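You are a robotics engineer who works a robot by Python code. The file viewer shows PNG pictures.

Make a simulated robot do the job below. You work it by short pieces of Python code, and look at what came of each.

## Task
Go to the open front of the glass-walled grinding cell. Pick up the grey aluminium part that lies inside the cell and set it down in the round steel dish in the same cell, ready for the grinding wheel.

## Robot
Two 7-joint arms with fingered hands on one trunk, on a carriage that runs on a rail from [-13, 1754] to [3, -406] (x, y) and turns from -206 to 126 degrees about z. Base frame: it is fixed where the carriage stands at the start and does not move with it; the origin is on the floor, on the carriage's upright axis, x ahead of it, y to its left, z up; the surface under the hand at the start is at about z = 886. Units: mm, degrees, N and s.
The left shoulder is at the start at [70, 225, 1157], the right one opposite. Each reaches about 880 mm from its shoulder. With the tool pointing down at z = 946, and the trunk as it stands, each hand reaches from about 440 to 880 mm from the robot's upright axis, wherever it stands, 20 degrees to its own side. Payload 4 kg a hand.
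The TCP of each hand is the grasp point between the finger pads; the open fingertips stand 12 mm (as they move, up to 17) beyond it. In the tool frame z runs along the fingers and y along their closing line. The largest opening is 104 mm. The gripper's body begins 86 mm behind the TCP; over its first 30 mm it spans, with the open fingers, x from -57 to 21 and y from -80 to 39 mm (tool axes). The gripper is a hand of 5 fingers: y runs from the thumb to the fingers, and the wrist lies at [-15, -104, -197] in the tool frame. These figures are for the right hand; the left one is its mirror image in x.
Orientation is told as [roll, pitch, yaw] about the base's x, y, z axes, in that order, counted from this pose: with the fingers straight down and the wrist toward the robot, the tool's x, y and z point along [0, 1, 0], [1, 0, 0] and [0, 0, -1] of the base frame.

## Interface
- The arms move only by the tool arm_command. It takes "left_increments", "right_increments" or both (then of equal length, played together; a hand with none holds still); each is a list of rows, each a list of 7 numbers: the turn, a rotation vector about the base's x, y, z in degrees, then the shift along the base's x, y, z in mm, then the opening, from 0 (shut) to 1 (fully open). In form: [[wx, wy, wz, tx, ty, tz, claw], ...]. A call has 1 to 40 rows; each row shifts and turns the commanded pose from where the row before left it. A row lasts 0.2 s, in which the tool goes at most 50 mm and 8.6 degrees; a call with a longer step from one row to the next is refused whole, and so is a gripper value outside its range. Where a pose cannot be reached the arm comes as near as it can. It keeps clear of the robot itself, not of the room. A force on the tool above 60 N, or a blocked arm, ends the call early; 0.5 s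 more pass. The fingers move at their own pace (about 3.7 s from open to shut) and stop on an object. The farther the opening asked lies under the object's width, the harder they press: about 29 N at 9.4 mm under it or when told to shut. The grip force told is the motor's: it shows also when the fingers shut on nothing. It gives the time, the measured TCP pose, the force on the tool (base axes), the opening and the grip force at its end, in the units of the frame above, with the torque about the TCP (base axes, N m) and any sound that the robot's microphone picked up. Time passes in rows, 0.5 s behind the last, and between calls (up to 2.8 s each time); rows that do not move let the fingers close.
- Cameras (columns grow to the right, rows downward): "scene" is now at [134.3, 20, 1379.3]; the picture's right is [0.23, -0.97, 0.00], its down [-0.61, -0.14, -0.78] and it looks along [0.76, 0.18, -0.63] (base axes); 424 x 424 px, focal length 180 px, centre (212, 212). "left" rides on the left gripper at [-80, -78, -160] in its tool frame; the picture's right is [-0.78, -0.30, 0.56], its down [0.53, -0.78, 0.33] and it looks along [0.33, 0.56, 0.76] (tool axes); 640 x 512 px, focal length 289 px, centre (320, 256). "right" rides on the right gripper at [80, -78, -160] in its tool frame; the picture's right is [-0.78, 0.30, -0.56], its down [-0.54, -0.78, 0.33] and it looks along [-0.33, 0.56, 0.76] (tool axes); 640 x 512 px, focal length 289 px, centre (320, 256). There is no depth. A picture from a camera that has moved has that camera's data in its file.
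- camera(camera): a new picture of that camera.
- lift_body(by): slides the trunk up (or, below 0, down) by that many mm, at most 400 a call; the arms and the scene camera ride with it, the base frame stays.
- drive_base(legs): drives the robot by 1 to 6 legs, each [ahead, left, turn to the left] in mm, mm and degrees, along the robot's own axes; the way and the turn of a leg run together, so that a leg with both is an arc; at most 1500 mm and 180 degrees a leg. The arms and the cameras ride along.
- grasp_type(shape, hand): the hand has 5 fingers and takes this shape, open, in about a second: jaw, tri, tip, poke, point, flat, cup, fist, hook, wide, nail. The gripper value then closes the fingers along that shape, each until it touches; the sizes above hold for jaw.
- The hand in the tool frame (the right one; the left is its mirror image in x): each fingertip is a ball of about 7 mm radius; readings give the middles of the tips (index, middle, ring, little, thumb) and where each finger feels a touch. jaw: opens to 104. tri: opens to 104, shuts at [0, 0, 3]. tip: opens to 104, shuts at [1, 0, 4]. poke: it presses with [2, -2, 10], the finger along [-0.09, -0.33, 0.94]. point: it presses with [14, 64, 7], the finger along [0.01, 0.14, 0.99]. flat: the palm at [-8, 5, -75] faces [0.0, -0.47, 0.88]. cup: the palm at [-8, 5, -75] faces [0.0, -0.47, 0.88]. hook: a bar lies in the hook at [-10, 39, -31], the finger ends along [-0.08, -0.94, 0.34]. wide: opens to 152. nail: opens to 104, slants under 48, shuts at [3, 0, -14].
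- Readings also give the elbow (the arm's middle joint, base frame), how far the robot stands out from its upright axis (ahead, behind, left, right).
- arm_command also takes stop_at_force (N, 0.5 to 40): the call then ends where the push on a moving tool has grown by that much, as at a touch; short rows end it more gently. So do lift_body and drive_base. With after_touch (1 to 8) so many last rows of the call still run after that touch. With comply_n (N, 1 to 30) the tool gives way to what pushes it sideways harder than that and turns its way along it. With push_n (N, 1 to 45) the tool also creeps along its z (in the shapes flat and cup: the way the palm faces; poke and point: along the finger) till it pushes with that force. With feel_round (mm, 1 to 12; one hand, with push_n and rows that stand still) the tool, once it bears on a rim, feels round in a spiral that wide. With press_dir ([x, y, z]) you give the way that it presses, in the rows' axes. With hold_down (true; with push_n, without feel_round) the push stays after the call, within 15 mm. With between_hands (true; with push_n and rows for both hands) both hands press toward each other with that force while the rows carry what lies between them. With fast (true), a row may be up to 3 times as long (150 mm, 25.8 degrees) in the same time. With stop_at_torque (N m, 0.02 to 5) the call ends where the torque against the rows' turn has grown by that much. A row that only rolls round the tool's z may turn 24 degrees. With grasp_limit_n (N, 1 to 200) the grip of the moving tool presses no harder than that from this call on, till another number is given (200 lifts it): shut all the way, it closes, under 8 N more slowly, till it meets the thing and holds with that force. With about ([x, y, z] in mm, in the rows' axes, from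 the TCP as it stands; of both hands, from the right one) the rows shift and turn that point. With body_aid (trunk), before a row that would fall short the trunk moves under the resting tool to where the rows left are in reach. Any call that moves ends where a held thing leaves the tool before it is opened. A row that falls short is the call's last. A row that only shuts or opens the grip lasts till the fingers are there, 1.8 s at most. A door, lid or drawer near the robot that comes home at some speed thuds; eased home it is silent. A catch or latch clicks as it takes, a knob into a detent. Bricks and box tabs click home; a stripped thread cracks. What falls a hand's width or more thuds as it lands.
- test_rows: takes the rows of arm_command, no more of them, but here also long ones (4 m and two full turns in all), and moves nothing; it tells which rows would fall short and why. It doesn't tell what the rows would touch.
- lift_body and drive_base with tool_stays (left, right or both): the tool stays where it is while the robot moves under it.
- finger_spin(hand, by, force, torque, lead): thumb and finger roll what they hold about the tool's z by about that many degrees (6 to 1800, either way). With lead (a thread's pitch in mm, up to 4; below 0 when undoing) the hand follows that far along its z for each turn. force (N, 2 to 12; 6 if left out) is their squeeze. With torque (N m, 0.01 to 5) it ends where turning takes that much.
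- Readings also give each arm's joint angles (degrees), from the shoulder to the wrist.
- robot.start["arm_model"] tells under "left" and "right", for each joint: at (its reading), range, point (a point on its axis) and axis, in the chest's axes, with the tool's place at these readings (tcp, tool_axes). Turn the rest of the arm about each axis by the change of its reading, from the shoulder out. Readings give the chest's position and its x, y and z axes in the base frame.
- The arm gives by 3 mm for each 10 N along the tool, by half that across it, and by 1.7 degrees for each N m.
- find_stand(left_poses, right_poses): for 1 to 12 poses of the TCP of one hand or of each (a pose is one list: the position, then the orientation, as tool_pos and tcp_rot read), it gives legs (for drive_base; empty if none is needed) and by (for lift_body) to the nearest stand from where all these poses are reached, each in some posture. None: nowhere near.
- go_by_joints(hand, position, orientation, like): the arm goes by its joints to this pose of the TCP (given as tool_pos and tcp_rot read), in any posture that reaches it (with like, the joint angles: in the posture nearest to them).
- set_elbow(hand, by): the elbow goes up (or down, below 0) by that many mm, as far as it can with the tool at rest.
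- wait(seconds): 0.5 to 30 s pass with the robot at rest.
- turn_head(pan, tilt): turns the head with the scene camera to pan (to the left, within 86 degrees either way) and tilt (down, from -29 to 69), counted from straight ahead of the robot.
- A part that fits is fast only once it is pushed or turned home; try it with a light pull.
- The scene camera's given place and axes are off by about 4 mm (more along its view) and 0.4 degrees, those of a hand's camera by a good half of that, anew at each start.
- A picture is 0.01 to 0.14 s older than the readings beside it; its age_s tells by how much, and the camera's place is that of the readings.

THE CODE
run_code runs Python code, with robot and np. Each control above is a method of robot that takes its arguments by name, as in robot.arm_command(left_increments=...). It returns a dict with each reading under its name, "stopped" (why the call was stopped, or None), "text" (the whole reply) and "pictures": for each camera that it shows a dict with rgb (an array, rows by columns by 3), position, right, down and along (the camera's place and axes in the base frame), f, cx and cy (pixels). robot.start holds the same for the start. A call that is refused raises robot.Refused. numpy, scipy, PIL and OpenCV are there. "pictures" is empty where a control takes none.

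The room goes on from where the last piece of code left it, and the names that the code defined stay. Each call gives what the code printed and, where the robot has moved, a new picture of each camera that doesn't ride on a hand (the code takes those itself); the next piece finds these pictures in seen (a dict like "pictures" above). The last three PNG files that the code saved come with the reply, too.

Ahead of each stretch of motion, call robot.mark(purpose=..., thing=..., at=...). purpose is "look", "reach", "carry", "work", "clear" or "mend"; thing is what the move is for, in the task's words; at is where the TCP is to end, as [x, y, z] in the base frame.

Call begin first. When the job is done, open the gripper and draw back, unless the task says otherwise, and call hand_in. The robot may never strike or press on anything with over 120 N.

Request:
begin()

```text
The code runs in /workdir/runs/start0.
t: 0.0
left_tool_pos: [508.8, 238.9, 1175.7]
left_tcp_rot: [0.0, -0.1, 0.0]
left_force: [0.5, -0.5, 0.0]
left_torque: [0.03, -0.02, 0.01]
left_finger_gap: 103.7
left_grasp_force: 0.1
left_shape: jaw
left_fingertips: [[-6.1, 57.9, 2.7], [10.5, 59.2, 3.9], [27.9, 60.4, 0.2], [43.3, 56.3, -19.0], [0.2, -59.2, 1.8]]
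left_joint angles: [85.2, 47.5, -41.1, 112.8, 69.4, -113.2, 49.2]
left_elbow: [311.5, 467.3, 1148.5]
right_tool_pos: [568.0, -251.3, 1186.4]
right_tcp_rot: [0.0, 0.0, -0.1]
right_force: [-0.2, 0.7, -0.9]
right_torque: [0.01, -0.01, 0.01]
right_finger_gap: 104.0
right_grasp_force: 0.0
right_shape: jaw
right_fingertips: [[5.4, 58.7, 3.0], [-11.0, 59.4, 3.7], [-27.9, 59.0, -0.1], [-43.4, 56.8, -18.9], [0.1, -58.9, 2.5]]
right_joint angles: [92.5, 47.1, -51.9, 100.0, -111.0, 104.2, -137.6]
right_elbow: [310.5, -461.8, 1181.8]
trunk travel left (down, up): [-652.0, 288.0]
robot x, y, heading: [1.9, 1.7, 0.1]
stands out: [643.0, 228.0, 1974.0, 627.0]
chest position: [-0.8, 0.7, 1158.4]
chest axes: [[1.0, 0.0, 0.0], [0.0, 1.0, 0.0], [0.0, 0.0, 1.0]]
head pan, tilt: [13.3, 39.0]
at 0 s; pictures: scene
```

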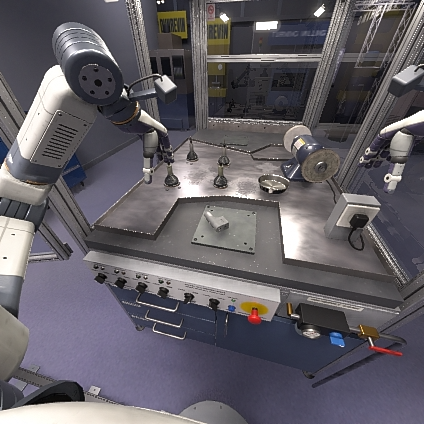

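```python
from PIL import Image
import pprint
print({k:v for k,v in robot.start.items() if k not in('pictures','text')})
P={}
for c in ['scene','left','right']:
    r=robot.camera(camera=c)
    p=r['pictures'][c]; P[c]=p
    print(c,{k:v for k,v in p.items() if k!='rgb'})
    im=Image.fromarray(p['rgb'])
    s=3 if c=='scene' else 2
    im.resize((im.width*s,im.height*s),Image.LANCZOS).save(c+'0.png')
```

```text
{'stopped': None, 't': 0.0, 'left_tool_pos': [508.8, 238.9, 1175.7], 'left_tcp_rot': [0.0, -0.1, 0.0], 'left_force': [0.5, -0.5, 0.0], 'left_torque': [0.03, -0.02, 0.01], 'left_finger_gap': 103.7, 'left_grasp_force': 0.1, 'left_shape': 'jaw', 'left_fingertips': [[-6.1, 57.9, 2.7], [10.5, 59.2, 3.9], [27.9, 60.4, 0.2], [43.3, 56.3, -19.0], [0.2, -59.2, 1.8]], 'left_joint angles': [85.2, 47.5, -41.1, 112.8, 69.4, -113.2, 49.2], 'left_elbow': [311.5, 467.3, 1148.5], 'right_tool_pos': [568.0, -251.3, 1186.4], 'right_tcp_rot': [0.0, 0.0, -0.1], 'right_force': [-0.2, 0.7, -0.9], 'right_torque': [0.01, -0.01, 0.01], 'right_finger_gap': 104.0, 'right_grasp_force': 0.0, 'right_shape': 'jaw', 'right_fingertips': [[5.4, 58.7, 3.0], [-11.0, 59.4, 3.7], [-27.9, 59.0, -0.1], [-43.4, 56.8, -18.9], [0.1, -58.9, 2.5]], 'right_joint angles': [92.5, 47.1, -51.9, 100.0, -111.0, 104.2, -137.6], 'right_elbow': [310.5, -461.8, 1181.8], 'trunk travel left (down, up)': [-652.0, 288.0], 'robot x, y, heading': [1.9, 1.7, 0.1], 'stands out': [643.0, 228.0, 1974.0, 627.0], 'chest position': [-0.8, 0.7, 1158.4], 'chest axes': [[1.0, 0.0, 0.0], [0.0, 1.0, 0.0], [0.0, 0.0, 1.0]], 'head pan, tilt': [13.3, 39.0], 'arm_model': {'left': {'at': [85.17, 47.49, -41.12, 112.8, 69.41, -113.2, 49.16], 'range': [[-66.0, 170.0], [-23.0, 147.0], [-147.0, 147.0], [2.0, 144.0], [-164.0, 164.0], [-115.0, 115.0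], [-172.0, 172.0]], 'point': [[70.0, 155.0, 0.0], [70.0, 225.0, 0.0], [138.7, 300.2, -5.8], [309.8, 466.7, -5.1], [351.4, 405.7, 68.6], [404.2, 254.4, 215.8], [437.3, 254.4, 171.9]], 'axis': [[0.0, -1.0, 0.0], [0.0841, 0.0, 0.9965], [-0.6733, -0.7371, 0.0568], [0.498, -0.509, -0.7021], [-0.2428, 0.6953, -0.6764], [-0.6042, -0.6539, -0.4553], [-0.6019, 0.0001, 0.7986]], 'slides': [False, False, False, False, False, False, False], 'tcp': [508.7, 239.4, 18.5], 'tool_axes': [[0.0, 1.0, -0.0001], [1.0, 0.0, 0.0], [0.0, -0.0001, -1.0]]}, 'right': {'at': [92.47, 47.14, -51.89, 99.99, -111.05, 104.21, -137.56], 'range': [[-66.0, 170.0], [-23.0, 147.0], [-147.0, 147.0], [2.0, 144.0], [-164.0, 164.0], [-115.0, 115.0], [-172.0, 172.0]], 'point': [[70.0, -155.0, 0.0], [70.0, -225.0, 0.0], [139.3, -299.8, 3.0], [312.0, -463.5, 22.8], [370.7, -409.1, 89.8], [462.8, -266.7, 226.1], [495.9, -266.7, 182.2]], 'axis': [[0.0, -1.0, 0.0], [0.0431, 0.0, -0.9991], [0.6796, -0.733, 0.0293], [-0.4859, -0.4198, 0.7666], [0.4233, 0.6543, 0.6267], [-0.5391, 0.7378, -0.4062], [0.6019, 0.0002, -0.7986]], 'slides': [False, False, False, False, False, False, False], 'tcp': [567.2, -251.7, 28.9], 'tool_axes': [[-0.0003, 1.0, 0.0], [1.0, 0.0003, 0.0001], [0.0001, 0.0, -1.0]]}}}
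scene {'position': array([ 134.3,   20. , 1379.3]), 'right': array([ 0.2303, -0.9731,  0.    ]), 'down': array([-0.6128, -0.145 , -0.7768]), 'along': array([ 0.7559,  0.1789, -0.6297]), 'f': 179.5, 'cx': 212.0, 'cy': 212.0, 'age_s': 0.046}
left {'position': array([ 432.7,  158.8, 1333.6]), 'right': array([-0.2961, -0.7766, -0.5561]), 'down': array([-0.7777,  0.534 , -0.3317]), 'along': array([ 0.5546,  0.3343, -0.7621]), 'f': 289.0, 'cx': 320.0, 'cy': 256.0, 'age_s': 0.042}
right {'position': array([ 489. , -171.8, 1347.4]), 'right': array([ 0.2953, -0.7769,  0.5561]), 'down': array([-0.777 , -0.534 , -0.3335]), 'along': array([ 0.556 , -0.3336, -0.7613]), 'f': 289.0, 'cx': 320.0, 'cy': 256.0, 'age_s': 0.041}
at 0 s; pictures: scene0.png, left0.png, right0.png
```

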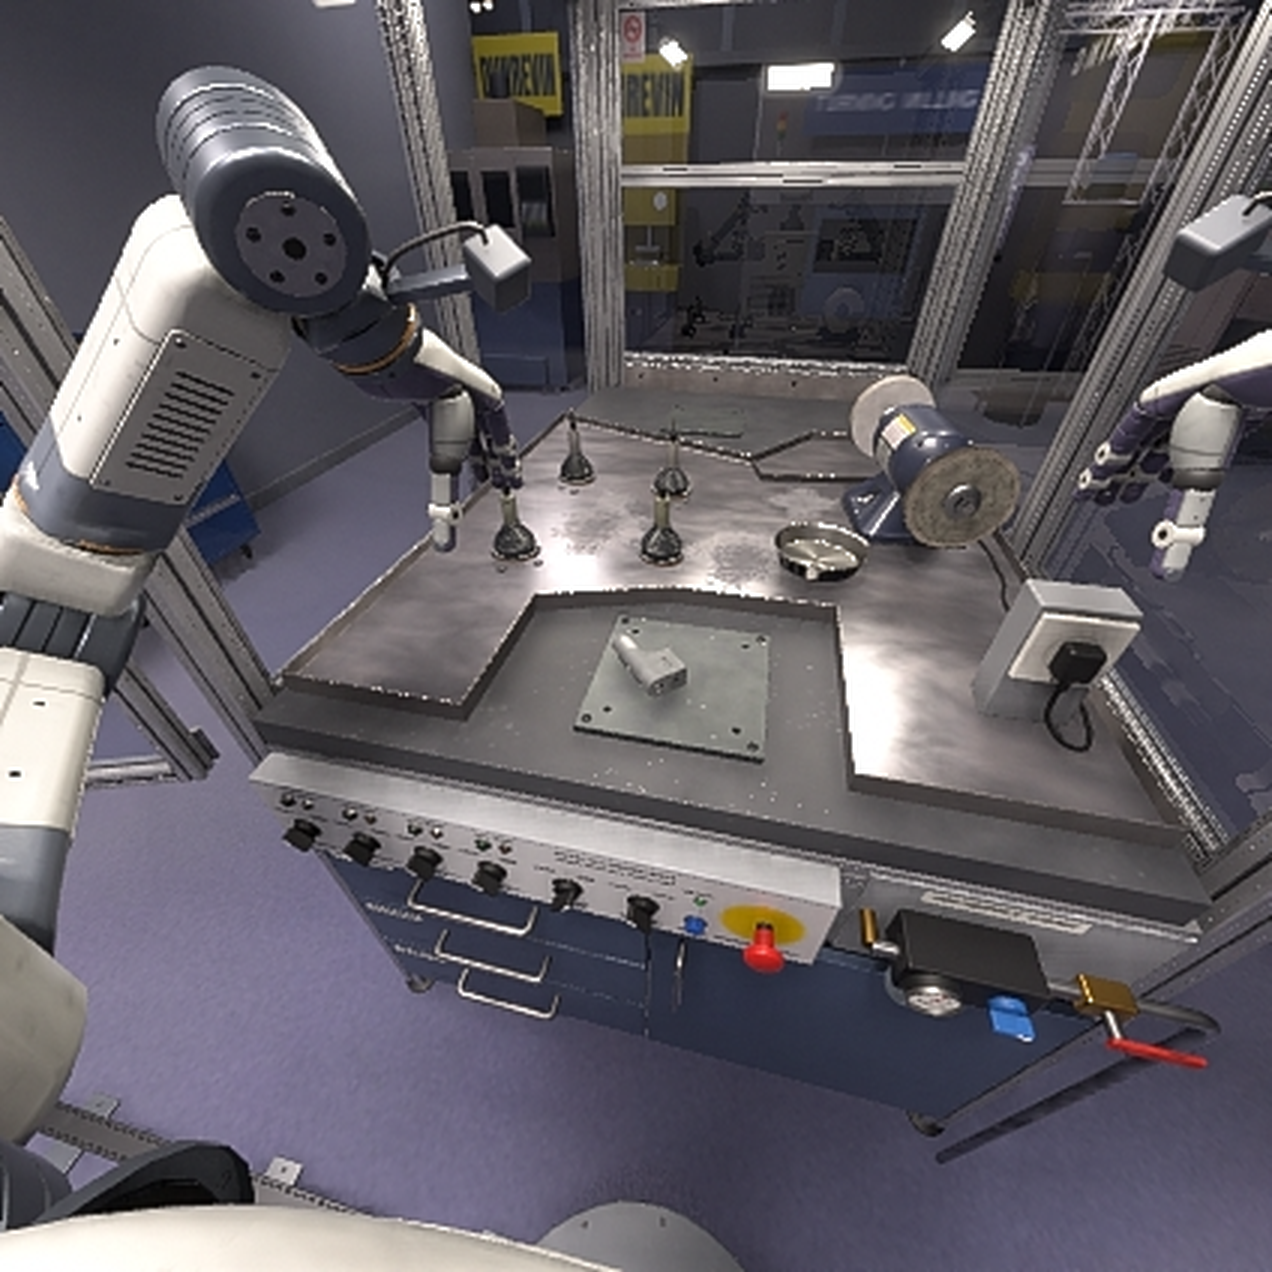

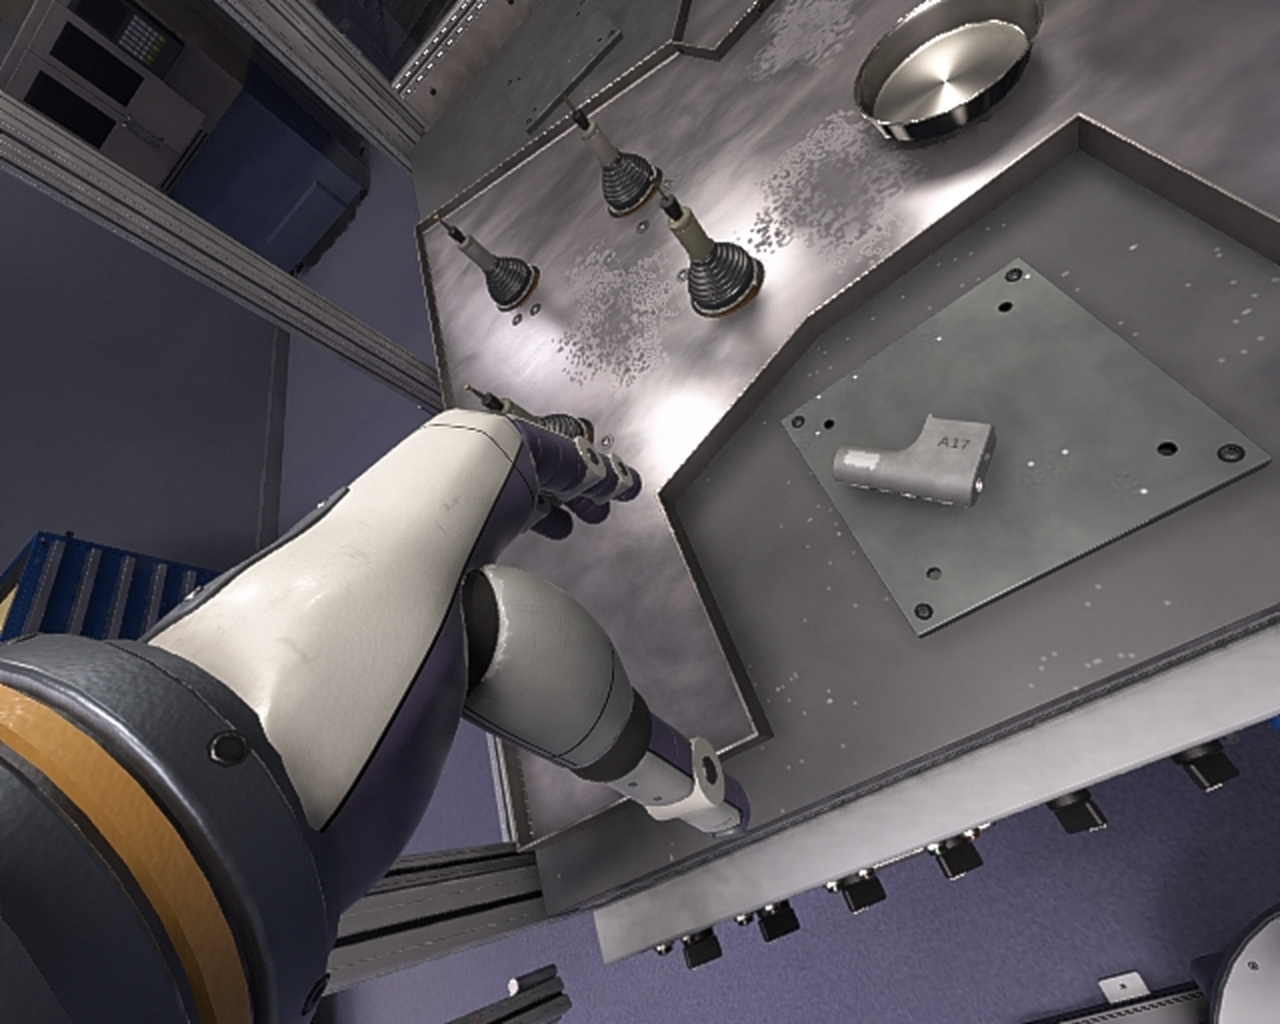

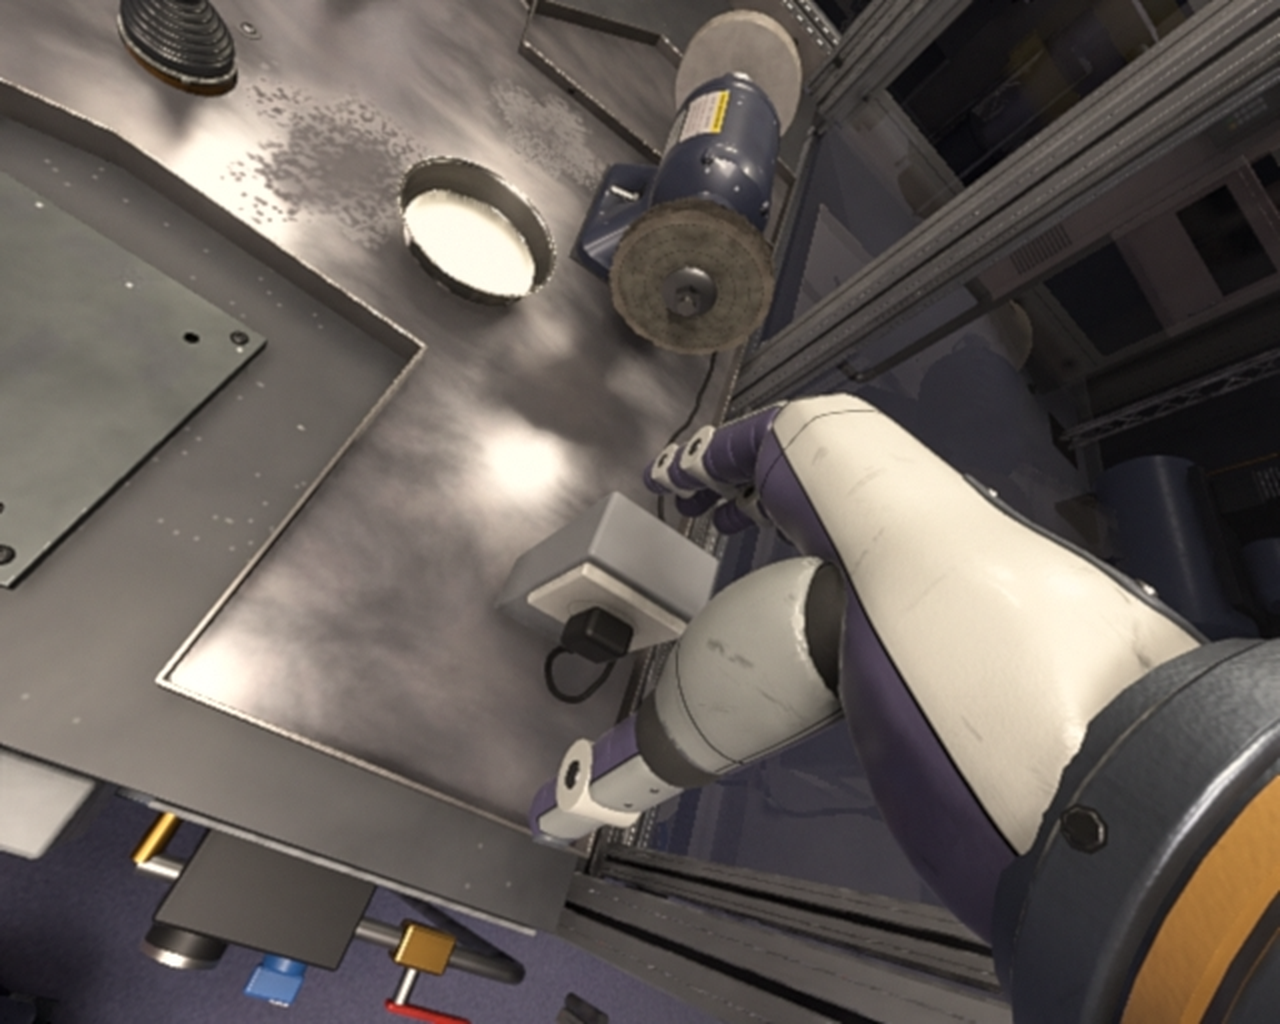

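```python
import cv2
from PIL import ImageDraw
def ray(p,u,v):
    d=p['along']+p['right']*(u-p['cx'])/p['f']+p['down']*(v-p['cy'])/p['f']
    return np.array(p['position']),d/np.linalg.norm(d)
def onz(p,u,v,z):
    o,d=ray(p,u,v); return o+d*(z-o[2])/d[2]
def proj(p,X):
    q=np.array(X,float)-p['position']; w=q@p['along']
    return np.stack([p['cx']+p['f']*(q@p['right'])/w,p['cy']+p['f']*(q@p['down'])/w],-1)
def tri(obs):
    A=np.zeros((3,3));b=np.zeros(3);rs=[]
    for p,u,v in obs:
        o,d=ray(p,u,v);M=np.eye(3)-np.outer(d,d);A+=M;b+=M@o;rs.append((o,M))
    X=np.linalg.solve(A,b);return X.round(1),[round(float(np.linalg.norm(M@(X-o))),1) for o,M in rs]
def crop(p,box,s,name,pts=None,step=10):
    im=Image.fromarray(p['rgb']).crop(box);im=im.resize((im.width*s,im.height*s),Image.BICUBIC)
    d=ImageDraw.Draw(im)
    for u in range((box[0]//step+1)*step,box[2],step):
        d.line([((u-box[0])*s,0),((u-box[0])*s,8)],fill='yellow');d.text(((u-box[0])*s+2,8),str(u),fill='yellow')
    for v in range((box[1]//step+1)*step,box[3],step):
        d.line([(0,(v-box[1])*s),(8,(v-box[1])*s)],fill='yellow');d.text((10,(v-box[1])*s-4),str(v),fill='yellow')
    if pts is not None:
        for u,v in proj(p,pts):
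            x,y=(u-box[0])*s,(v-box[1])*s;d.ellipse([x-2,y-2,x+2,y+2],fill='red')
    im.save(name)
crop(P['scene'],(185,165,300,260),10,'a.png')
crop(P['left'],(400,190,520,270),10,'b.png')
crop(P['right'],(180,60,300,170),9,'c.png')
S,L,R=P['scene'],P['left'],P['right']
print('plate far right',tri([(S,769/3,634/3),(L,1018/2,258/2),(R,266/2,341/2)]))
print('plate near right',tri([(S,764/3,757/3),(L,1270/2,458/2),(R,9/2,584/2)]))
print('plate near left',tri([(S,574/3,725/3),(L,920/2,634/2)]))
print('plate far left',tri([(S,620/3,615/3),(L,781/2,420/2)]))
print('tray corner',tri([(S,836/3,605/3),(L,1079/2,116/2),(R,422/2,347/2)]))
```

```text
plate far right (array([749.7, -26. , 899.6]), [5.1, 5.4, 2.4])
plate near right (array([533.4, -28.2, 898. ]), [3.7, 3.8, 1.1])
plate near left (array([528.9, 187. , 903.4]), [0.6, 0.6])
plate far left (array([736.1, 187.5, 911.8]), [1.4, 1.4])
tray corner (array([ 813.5, -115.2,  919.7]), [5.3, 6.4, 2.1])
at 0 s; pictures: a.png, b.png, c.png
```

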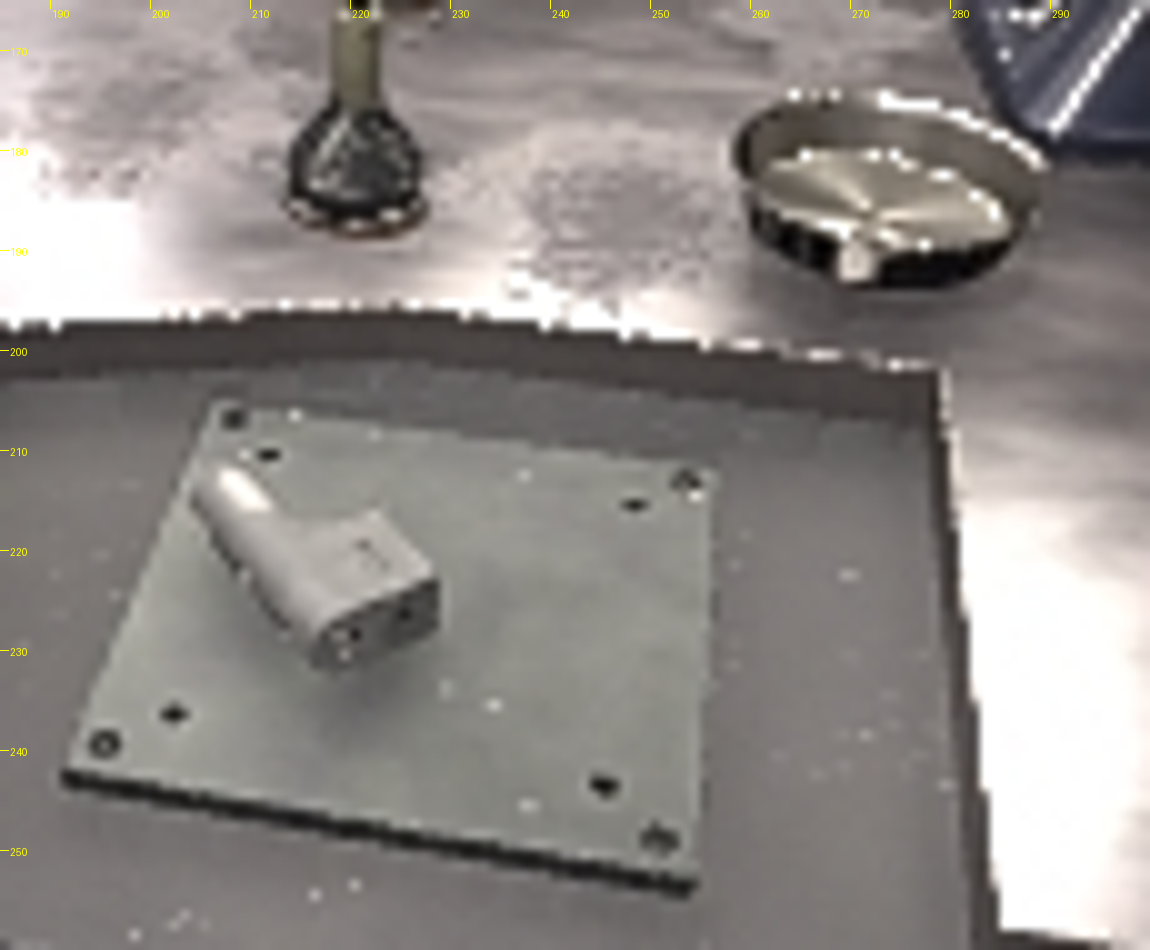

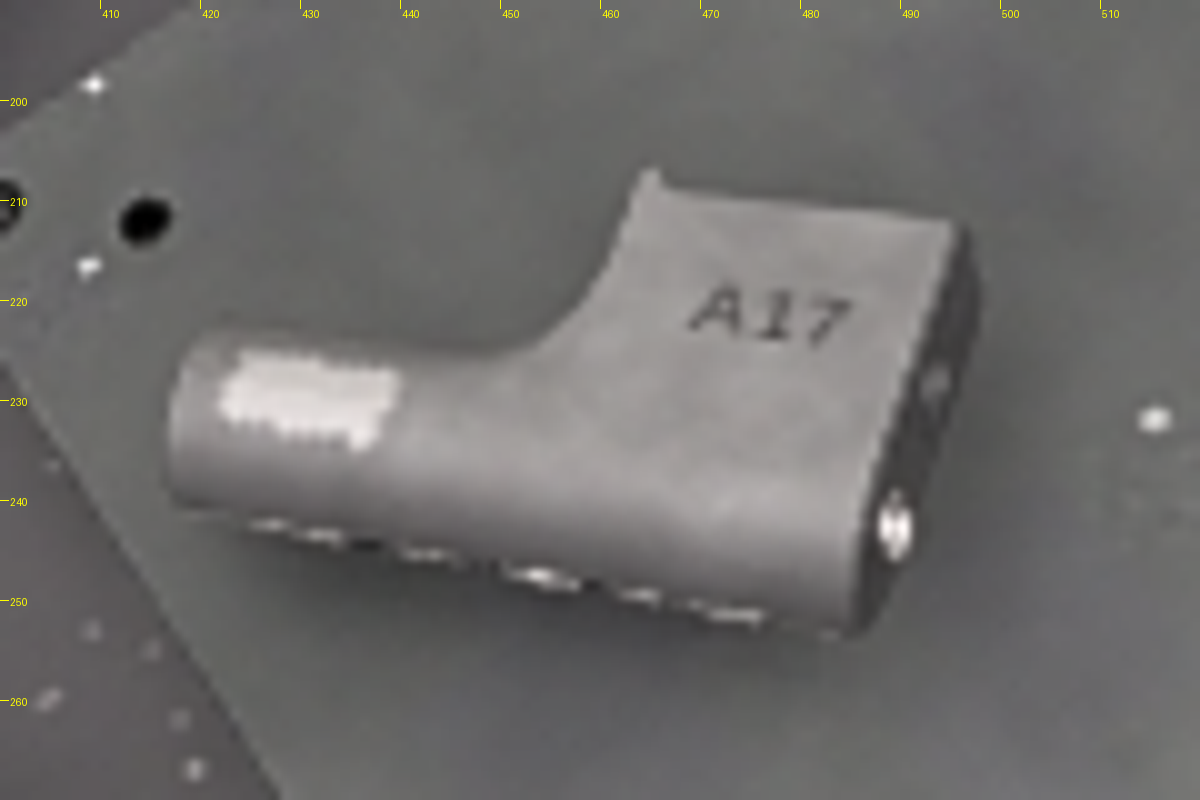

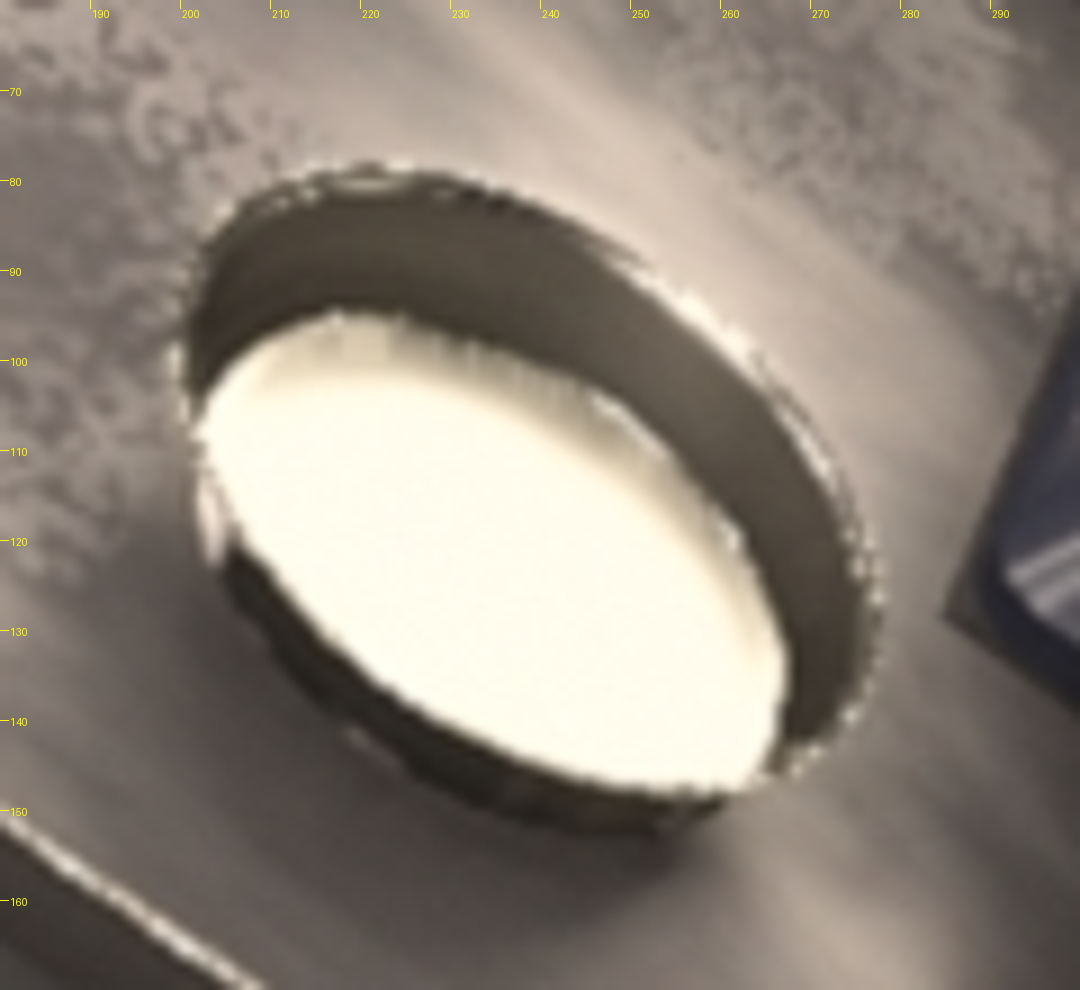

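```python
crop(L,(380,110,640,330),5,'a.png',step=20)
crop(R,(0,70,230,360),4,'b.png',step=20)
crop(L,(415,0,550,90),9,'c.png')
```

```text
at 0 s; pictures: a.png, b.png, c.png
```

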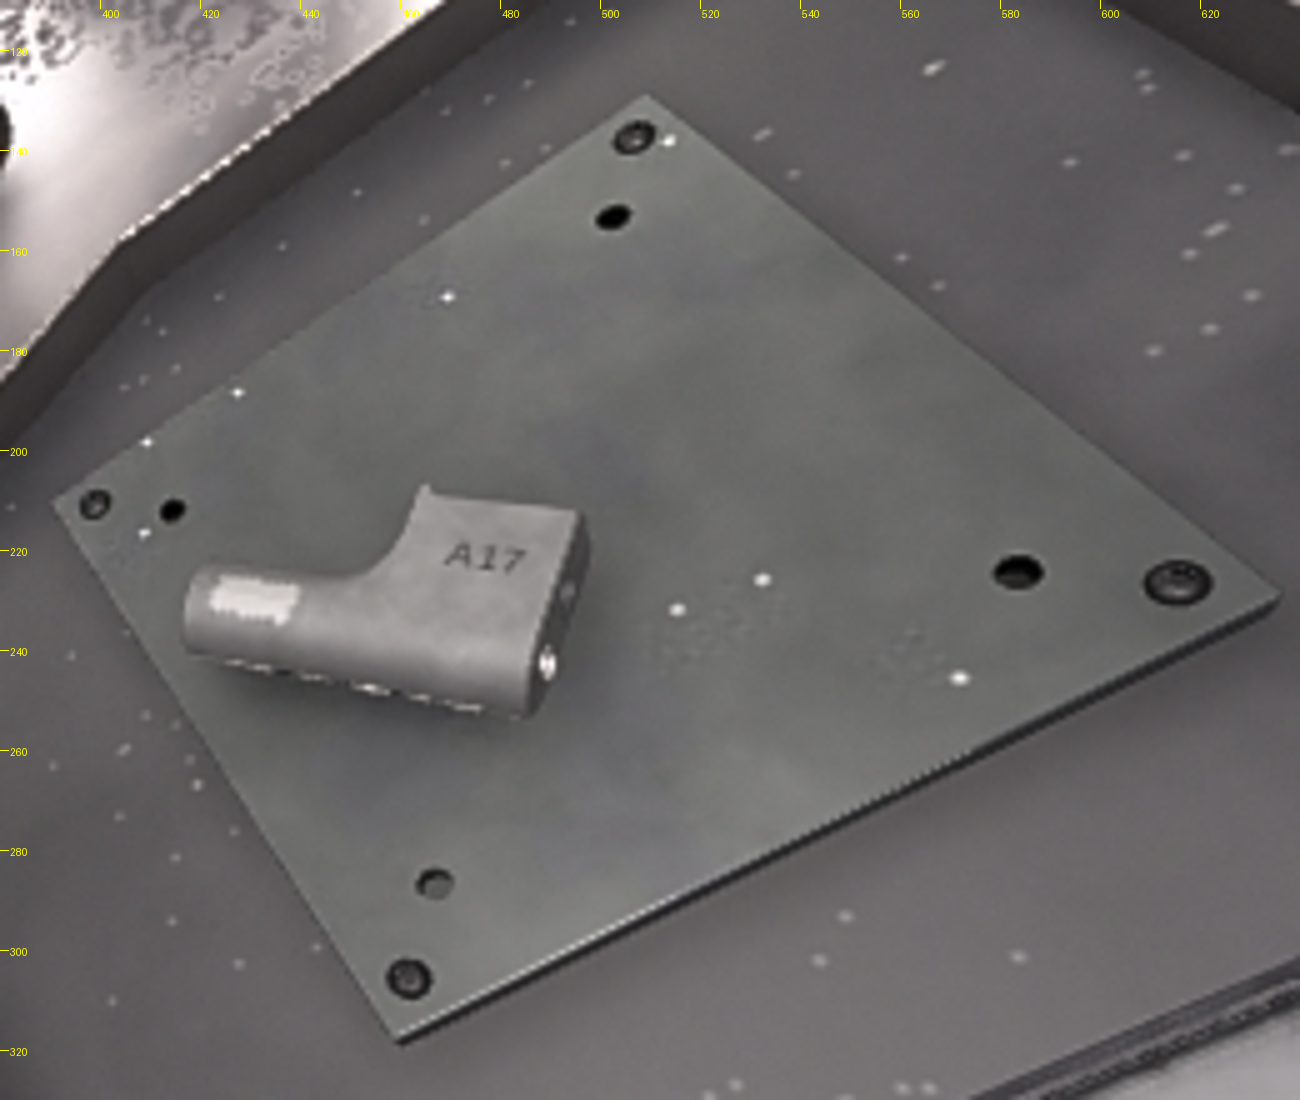

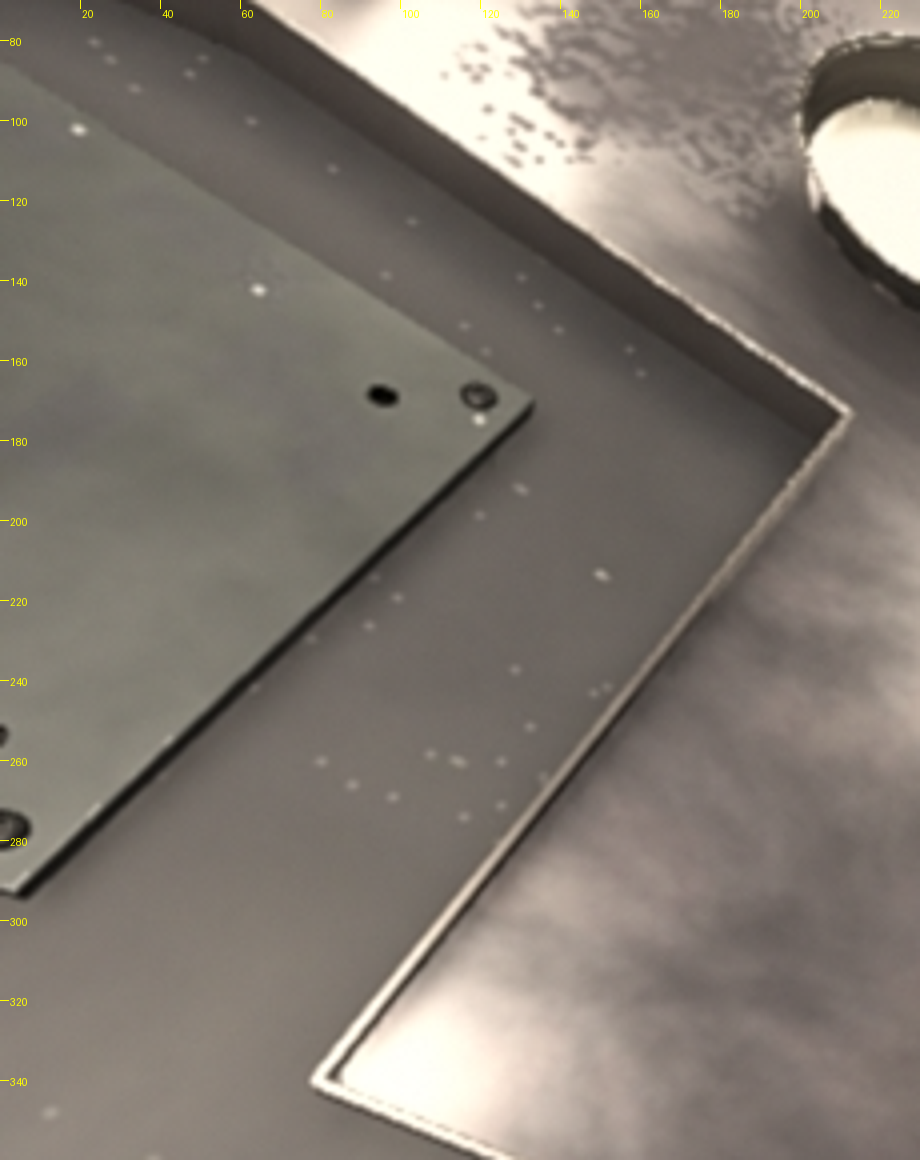

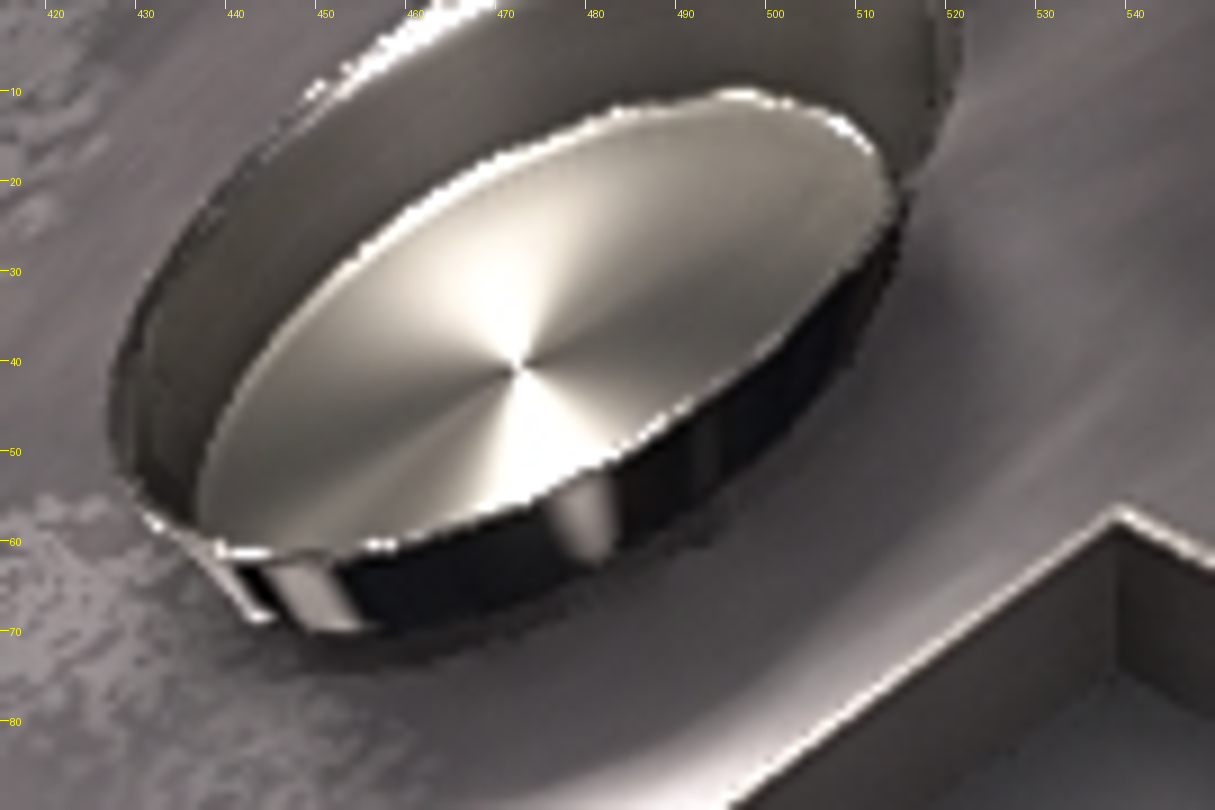

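```python
from scipy.optimize import least_squares
from scipy.spatial.transform import Rotation as Rot
s_=lambda x,y:('S',185+x/10,165+y/10)
l_=lambda x,y:('L',380+x/5,110+y/5)
r_=lambda x,y:('R',x/4,70+y/4)
F={ # name:(on plate?, obs)
'hFL':(1,[s_(268,455),l_(173,510)]),
'hFR':(1,[s_(635,505),l_(613,217),r_(382,396)]),
'hNL':(1,[s_(174,714),l_(435,884)]),
'hNR':(1,[s_(604,785),l_(1018,572)]),
'bFL':(0,[s_(234,418),l_(95,504)]),
'bFR':(0,[s_(686,482),l_(634,137),r_(478,396)]),
'bNL':(0,[s_(104,743),l_(409,979)]),
'bNR':(0,[s_(659,838),l_(1178,583),r_(7,829)]),
'sp1':(1,[s_(525,475),l_(448,296),r_(259,290)]),
'sp2':(1,[s_(696,495),l_(669,140),r_(479,419)]),
'sp3':(1,[s_(375,434),l_(238,392),r_(79,130)]),
'sp4':(1,[s_(494,705),l_(763,579)]),
'sp5':(1,[s_(529,805),l_(960,678)]),
'sp6':(1,[s_(295,415),l_(147,442)]),
'cFR':(1,[l_(647,93),r_(532,401)]),
'cNR':(1,[l_(1280,594),r_(17,891),s_(696,879)]),
't1':(2,[s_(849,575),l_(934,68),r_(601,575)]),
't2':(2,[l_(763,134),r_(520,489)]),
't3':(2,[l_(1216,230),r_(458,762)]),
't4':(2,[l_(1153,351),r_(321,761)]),
't5':(2,[l_(1070,162),r_(515,669)]),
't6':(2,[l_(357,192),r_(333,169)]),
't7':(2,[l_(283,246),r_(251,121)]),
'tray':(0,[s_(941,369),('L',415+1120/9,513/9),r_(849,412)]),
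'dishc':(0,[s_(868,217),('L',415+521/9,369/9)]),
}
C0={'S':S,'L':L,'R':R}
def adj(p,x):
    q=dict(p);Rm=Rot.from_rotvec(np.radians(x[3:6])).as_matrix()
    q['position']=p['position']+x[:3]
    for k in('right','down','along'):q[k]=Rm@p[k]
    return q
names=list(F)
X0=np.array([tri([(C0[c],u,v) for c,u,v in F[n][1]])[0] for n in names])
def res(x):
    C={c:adj(C0[c],x[6*i:6*i+6]) for i,c in enumerate('SLR')}
    X=x[20:].reshape(-1,3);r=[]
    for n,Xi in zip(names,X):
        for c,u,v in F[n][1]: r+=list((proj(C[c],Xi)-[u,v])/0.3)
        if F[n][0]: r.append((Xi[2]-x[17+F[n][0]])/0.3)
    r+=list(x[0:3]/4)+list(x[3:6]/.4)+list(x[6:9]/2.5)+list(x[9:12]/.3)+list(x[12:15]/2.5)+list(x[15:18]/.3)
    return np.array(r)
sol=least_squares(res,np.r_[np.zeros(18),898,888,X0.ravel()])
print(sol.cost,sol.x[:18].reshape(3,6).round(2),sol.x[18:20])
for n,a,b in zip(names,X0,sol.x[20:].reshape(-1,3)):print(n,a,b.round(1))
Sa,La,Ra=[adj(C0[c],sol.x[6*i:6*i+6]) for i,c in enumerate('SLR')]
lb=lambda x,y:(La,400+x/10,190+y/10)
sb=lambda x,y:(Sa,185+x/10,165+y/10)
print('spur',tri([lb(652,170),sb(378,511)]))
print('corner',tri([lb(955,222),sb(434,574)]))
print('hole1',tri([lb(895,527),sb(347,638)]))
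print('hole2',tri([lb(935,383),sb(404,614)]))
print('1',tri([lb(770,315),sb(373,555)]))
```

```text
836.8721977432333 [[  1.2  -11.82  -1.35  -1.4    0.56   0.1 ]
 [  1.94  -0.22   6.08  -3.24   1.62   0.03]
 [ -2.4    4.84  -5.55  -2.55   0.51  -0.32]] [903.31337016 904.33587469]
hFL [706.5 157.3 909.9] [699.3 133.6 903.3]
hFR [717.5   5.2 899.9] [704.6 -18.  903.3]
hNL [560.5 156.9 904.4] [551.2 132.4 903.3]
hNR [563.6   4.8 901.3] [554.9 -21.1 903.4]
bFL [723.7 176.5 913.2] [716.8 153.3 905.1]
bFR [738.1 -14.6 899.5] [724.  -37.3 904.8]
bNL [540.7 176.5 905.4] [531.7 152.  902.6]
bNR [545.1 -16.1 899.3] [535.4 -39.8 909. ]
sp1 [726.6  52.2 900.6] [713.6  28.  902.8]
sp2 [730.3 -19.7 899.2] [717.  -42.8 903.6]
sp3 [741.1 118.5 900.7] [727.4  91.6 902. ]
sp4 [592.1  46.3 902.7] [583.7  20.9 903.3]
sp5 [547.5  29.5 902.4] [538.4   4.4 903.4]
sp6 [733.9 151.9 911.6] [727.9 128.2 903.3]
cFR [752.4 -26.3 891.4] [735.6 -49.3 903.3]
cNR [532.8 -28.6 897. ] [523.2 -51.8 904.7]
t1 [708.5 -82.  886.4] [ 690.9 -101.8  903.4]
t2 [723.1 -41.6 880.5] [703.3 -63.8 903. ]
t3 [623.  -87.  878.8] [ 608.2 -107.5  903.9]
t4 [602.5 -56.6 880.3] [589.1 -78.8 903.5]
t5 [661.4 -81.2 879.2] [ 644.6 -101.7  903.7]
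t6 [768.6  57.6 919.3] [763.5  36.7 906.7]
t7 [768.3  83.9 917.7] [762.1  62.8 906.2]
tray [ 816.3 -117.   918.1] [ 798.1 -135.6  928.9]
dishc [934.6 -86.4 922.1] [ 927.3 -109.5  922.1]
spur (array([643.2,  76.7, 933.3]), [1.1, 1.1])
corner (array([614.2,  51.2, 932.6]), [0.2, 0.2])
hole1 (array([585.8,  77.7, 920.4]), [0.5, 0.5])
hole2 (array([601.7,  61.1, 920.4]), [1.9, 1.9])
1 (array([615.8,  75.2, 934.2]), [1.0, 1.0])
at 0 s; pictures: none, as the robot has not moved
```

```python
for k in('t6','t7'):F.pop(k,None)
names=list(F)
X0=np.array([tri([(C0[c],u,v) for c,u,v in F[n][1]])[0] for n in names])
sol=least_squares(res,np.r_[np.zeros(18),898,888,X0.ravel()],loss='soft_l1')
print(sol.cost,sol.x[:18].reshape(3,6).round(2),sol.x[18:20])
Sa,La,Ra=[adj(C0[c],sol.x[6*i:6*i+6]) for i,c in enumerate('SLR')]
Ca={'S':Sa,'L':La,'R':Ra}
for n,a,b in zip(names,X0,sol.x[20:].reshape(-1,3)):print(n,a,b.round(1),[(c,(proj(Ca[c],b)-[u,v]).round(1).tolist()) for c,u,v in F[n][1]])
```

```text
13.725344818805095 [[-0.33 -1.1  -3.16  0.05  0.05 -0.13]
 [-0.95  0.04  9.51 -0.23  0.1   0.01]
 [ 1.12  0.38 -1.78 -0.26  0.09 -0.05]] [897.46120128 886.05583219]
hFL [706.5 157.3 909.9] [717.9 156.6 897.5] [('S', [0.1, -0.0]), ('L', [-0.0, 0.0])]
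hFR [717.5   5.2 899.9] [718.9   2.4 897.5] [('S', [-0.1, 0.1]), ('L', [-0.0, 0.1]), ('R', [0.1, 0.0])]
hNL [560.5 156.9 904.4] [563.4 155.5 897.5] [('S', [0.1, 0.0]), ('L', [-0.0, 0.0])]
hNR [563.6   4.8 901.3] [5.647e+02 7.000e-01 8.975e+02] [('S', [0.1, 0.1]), ('L', [-0.0, 0.0])]
bFL [723.7 176.5 913.2] [736.7 176.9 899.7] [('S', [-0.0, 0.0]), ('L', [0.0, -0.0])]
bFR [738.1 -14.6 899.5] [739.  -17.6 898.3] [('S', [-0.0, -0.1]), ('L', [0.0, 0.0]), ('R', [0.0, -0.0])]
bNL [540.7 176.5 905.4] [542.8 175.5 899.3] [('S', [0.1, -0.0]), ('L', [-0.0, 0.0])]
bNR [545.1 -16.1 899.3] [544.8 -19.5 898.5] [('S', [0.2, 0.0]), ('L', [-0.2, -0.2]), ('R', [-0.1, 0.2])]
sp1 [726.6  52.2 900.6] [728.7  50.2 897.5] [('S', [-0.4, -0.0]), ('L', [-0.0, -0.0]), ('R', [0.0, 0.1])]
sp2 [730.3 -19.7 899.2] [731.4 -23.1 897.5] [('S', [0.2, 0.1]), ('L', [-0.1, 0.1]), ('R', [0.0, 0.1])]
sp3 [741.1 118.5 900.7] [743.9 117.2 897.5] [('S', [-0.4, -0.3]), ('L', [-0.0, -0.1]), ('R', [-0.0, 0.1])]
sp4 [592.1  46.3 902.7] [594.9  42.3 897.5] [('S', [0.3, -0.1]), ('L', [-0.0, 0.1])]
sp5 [547.5  29.5 902.4] [548.2  26.2 897.5] [('S', [-0.3, 0.4]), ('L', [0.0, -0.1])]
sp6 [733.9 151.9 911.6] [747.9 150.9 897.5] [('S', [0.2, 0.0]), ('L', [-0.1, 0.1])]
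cFR [752.4 -26.3 891.4] [750.8 -29.8 897.3] [('L', [0.3, -0.1]), ('R', [-0.1, -0.5])]
cNR [532.8 -28.6 897. ] [532.3 -31.5 897.3] [('L', [0.2, -0.1]), ('R', [-0.1, -0.1]), ('S', [-0.1, -0.3])]
t1 [708.5 -82.  886.4] [708.6 -85.  886. ] [('S', [-0.2, 0.1]), ('L', [0.0, -0.1]), ('R', [-0.0, -0.0])]
t2 [723.1 -41.6 880.5] [721.8 -45.2 886. ] [('L', [0.0, -0.0]), ('R', [-0.0, -0.0])]
t3 [623.  -87.  878.8] [621.6 -90.3 886. ] [('L', [0.1, 0.1]), ('R', [0.0, -0.2])]
t4 [602.5 -56.6 880.3] [601.6 -60.3 886.1] [('L', [0.0, 0.2]), ('R', [0.1, -0.1])]
t5 [661.4 -81.2 879.2] [659.8 -84.5 886.1] [('L', [-0.0, 0.0]), ('R', [0.0, 0.0])]
tray [ 816.3 -117.   918.1] [ 816.4 -120.2  918.2] [('S', [0.0, 0.1]), ('L', [-0.1, -0.1]), ('R', [-0.1, 0.1])]
dishc [934.6 -86.4 922.1] [947.6 -93.4 915. ] [('S', [0.1, -0.1]), ('L', [0.0, 0.0])]
at 0 s; pictures: none, as the robot has not moved
```

```python
np.set_printoptions(suppress=True)
lb=lambda x,y:(La,400+x/10,190+y/10)
sb=lambda x,y:(Sa,185+x/10,165+y/10)
print('spur',tri([lb(652,170),sb(378,511)]))
print('corner',tri([lb(955,222),sb(434,574)]))
print('hole1',tri([lb(895,527),sb(347,638)]))
print('hole2',tri([lb(935,383),sb(404,614)]))
print('1',tri([lb(770,315),sb(373,555)]))
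# dish rim
rimR=[(180+x/9,60+y/9) for x,y in [(370,165),(250,200),(178,330),(200,450),(270,575),(400,695),(560,765),(700,792),(820,750),(878,600),(820,450),(690,300),(540,205)]]
rimL=[(415+x/9,y/9) for x,y in [(460,10),(315,92),(200,215),(113,390),(150,515),(240,552),(380,545),(520,502),(650,432),(780,340),(900,195),(955,60)]]
rimS=[(185+x/10,165+y/10) for x,y in [(795,94),(890,97),(985,122),(1043,165),(1010,233),(925,246),(830,236),(760,200),(735,150)]]
def rr(x):
    return [np.linalg.norm(onz(p,u,v,x[2])[:2]-x[:2])-x[3] for p,pts in((Ra,rimR),(La,rimL),(Sa,rimS)) for u,v in pts]
s2=least_squares(rr,[945,-90,940,65]);print('rim',s2.x.round(1),np.round(s2.fun,1))
flR=[(180+x/9,60+y/9) for x,y in [(230,368),(340,315),(480,345),(600,398),(720,515),(785,660),(770,755)]]
flL=[(415+x/9,y/9) for x,y in [(198,510),(250,360),(380,235),(500,157),(620,112),(740,93),(850,128),(890,200)]]
def rr2(x):
    return [np.linalg.norm(onz(p,u,v,x[2])[:2]-x[:2])-x[3] for p,pts in((Ra,flR),(La,flL)) for u,v in pts]
s3=least_squares(rr2,[945,-90,915,60]);print('floor',s3.x.round(1),np.round(s3.fun,1))
def ortho(p,z,x0,x1,y0,y1,s,name,g=20):
    xs=np.arange(x1,x0,-1/s);ys=np.arange(y1,y0,-1/s)
    X,Y=np.meshgrid(xs,ys,indexing='ij');uv=proj(p,np.stack([X,Y,np.full_like(X,z)],-1)).astype(np.float32)-0.5
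    im=Image.fromarray(cv2.remap(p['rgb'],uv[...,0],uv[...,1],cv2.INTER_CUBIC));d=ImageDraw.Draw(im,'RGBA')
    for x in range(-(-x0//g)*g,x1,g):d.line([(0,(x1-x)*s),(im.width,(x1-x)*s)],fill=(255,255,0,70));d.text((2,(x1-x)*s),str(x),fill='yellow')
    for y in range(-(-y0//g)*g,y1,g):d.line([((y1-y)*s,0),((y1-y)*s,im.height)],fill=(255,255,0,70));d.text(((y1-y)*s+2,2),str(y),fill='yellow')
    im.save(name);return im
ortho(La,914,570,720,20,190,6,'a.png',10)
ortho(La,927,570,720,20,190,6,'b.png',10)
print('wheel hub',tri([(Sa,964/3,497/3),(Ra,688/2,298/2)]))
print('socket box top corners',tri([(Sa,1027/3,580/3),(Ra,616/2,492/2)]),tri([(Sa,1042/3,607/3),(Ra,590/2,553/2)]))
print('spindle tip near right',tri([(Sa,661/3,482/3),(La,667/2,198/2)]))
print('spindle base',onz(La,725/2,285/2,915),onz(Sa,662/3,550/3,915))
```

```text
spur (array([655.2,  97.4, 930.2]), [1.7, 1.7])
corner (array([625. ,  71.7, 929.1]), [0.6, 0.6])
hole1 (array([596.7,  99.2, 916.6]), [0.1, 0.1])
hole2 (array([612.9,  82.3, 916.5]), [1.6, 1.6])
1 (array([626.8,  96. , 931.4]), [0.5, 0.5])
rim [954.6 -96.7 939.7  74.8] [ 1.  -0.7 -1.4 -1.1  0.3  0.7 -1.7  0.   0.1  0.8 -0.1  0.7  1.5 -4.9
  0.2 -1.6 -1.  -0.1 -0.1 -0.   0.5  0.   1.1 -0.4 -0.4  4.6 -0.6  1.1
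  1.8 -0.4 -1.2  3.1  0.9 -2.6]
floor [957.3 -97.5 908.3  64.7] [ 0.7  1.7 -1.   1.5  0.9  1.   0.2 -1.9 -0.3 -1.4 -0.2 -0.5  0.1 -0.3
 -0.4]
wheel hub (array([ 928.9, -270.8, 1048.9]), [4.2, 4.2])
socket box top corners (array([ 701.4, -277.6, 1059.1]), [0.3, 0.3]) (array([ 654.5, -278.4, 1056.8]), [0.1, 0.1])
spindle tip near right (array([ 910.6,  161.8, 1039.6]), [0.2, 0.2])
spindle base [919.87739544 163.42642282 915.        ] [921.56450793 158.7785947  915.        ]
at 0 s; pictures: a.png, b.png
```

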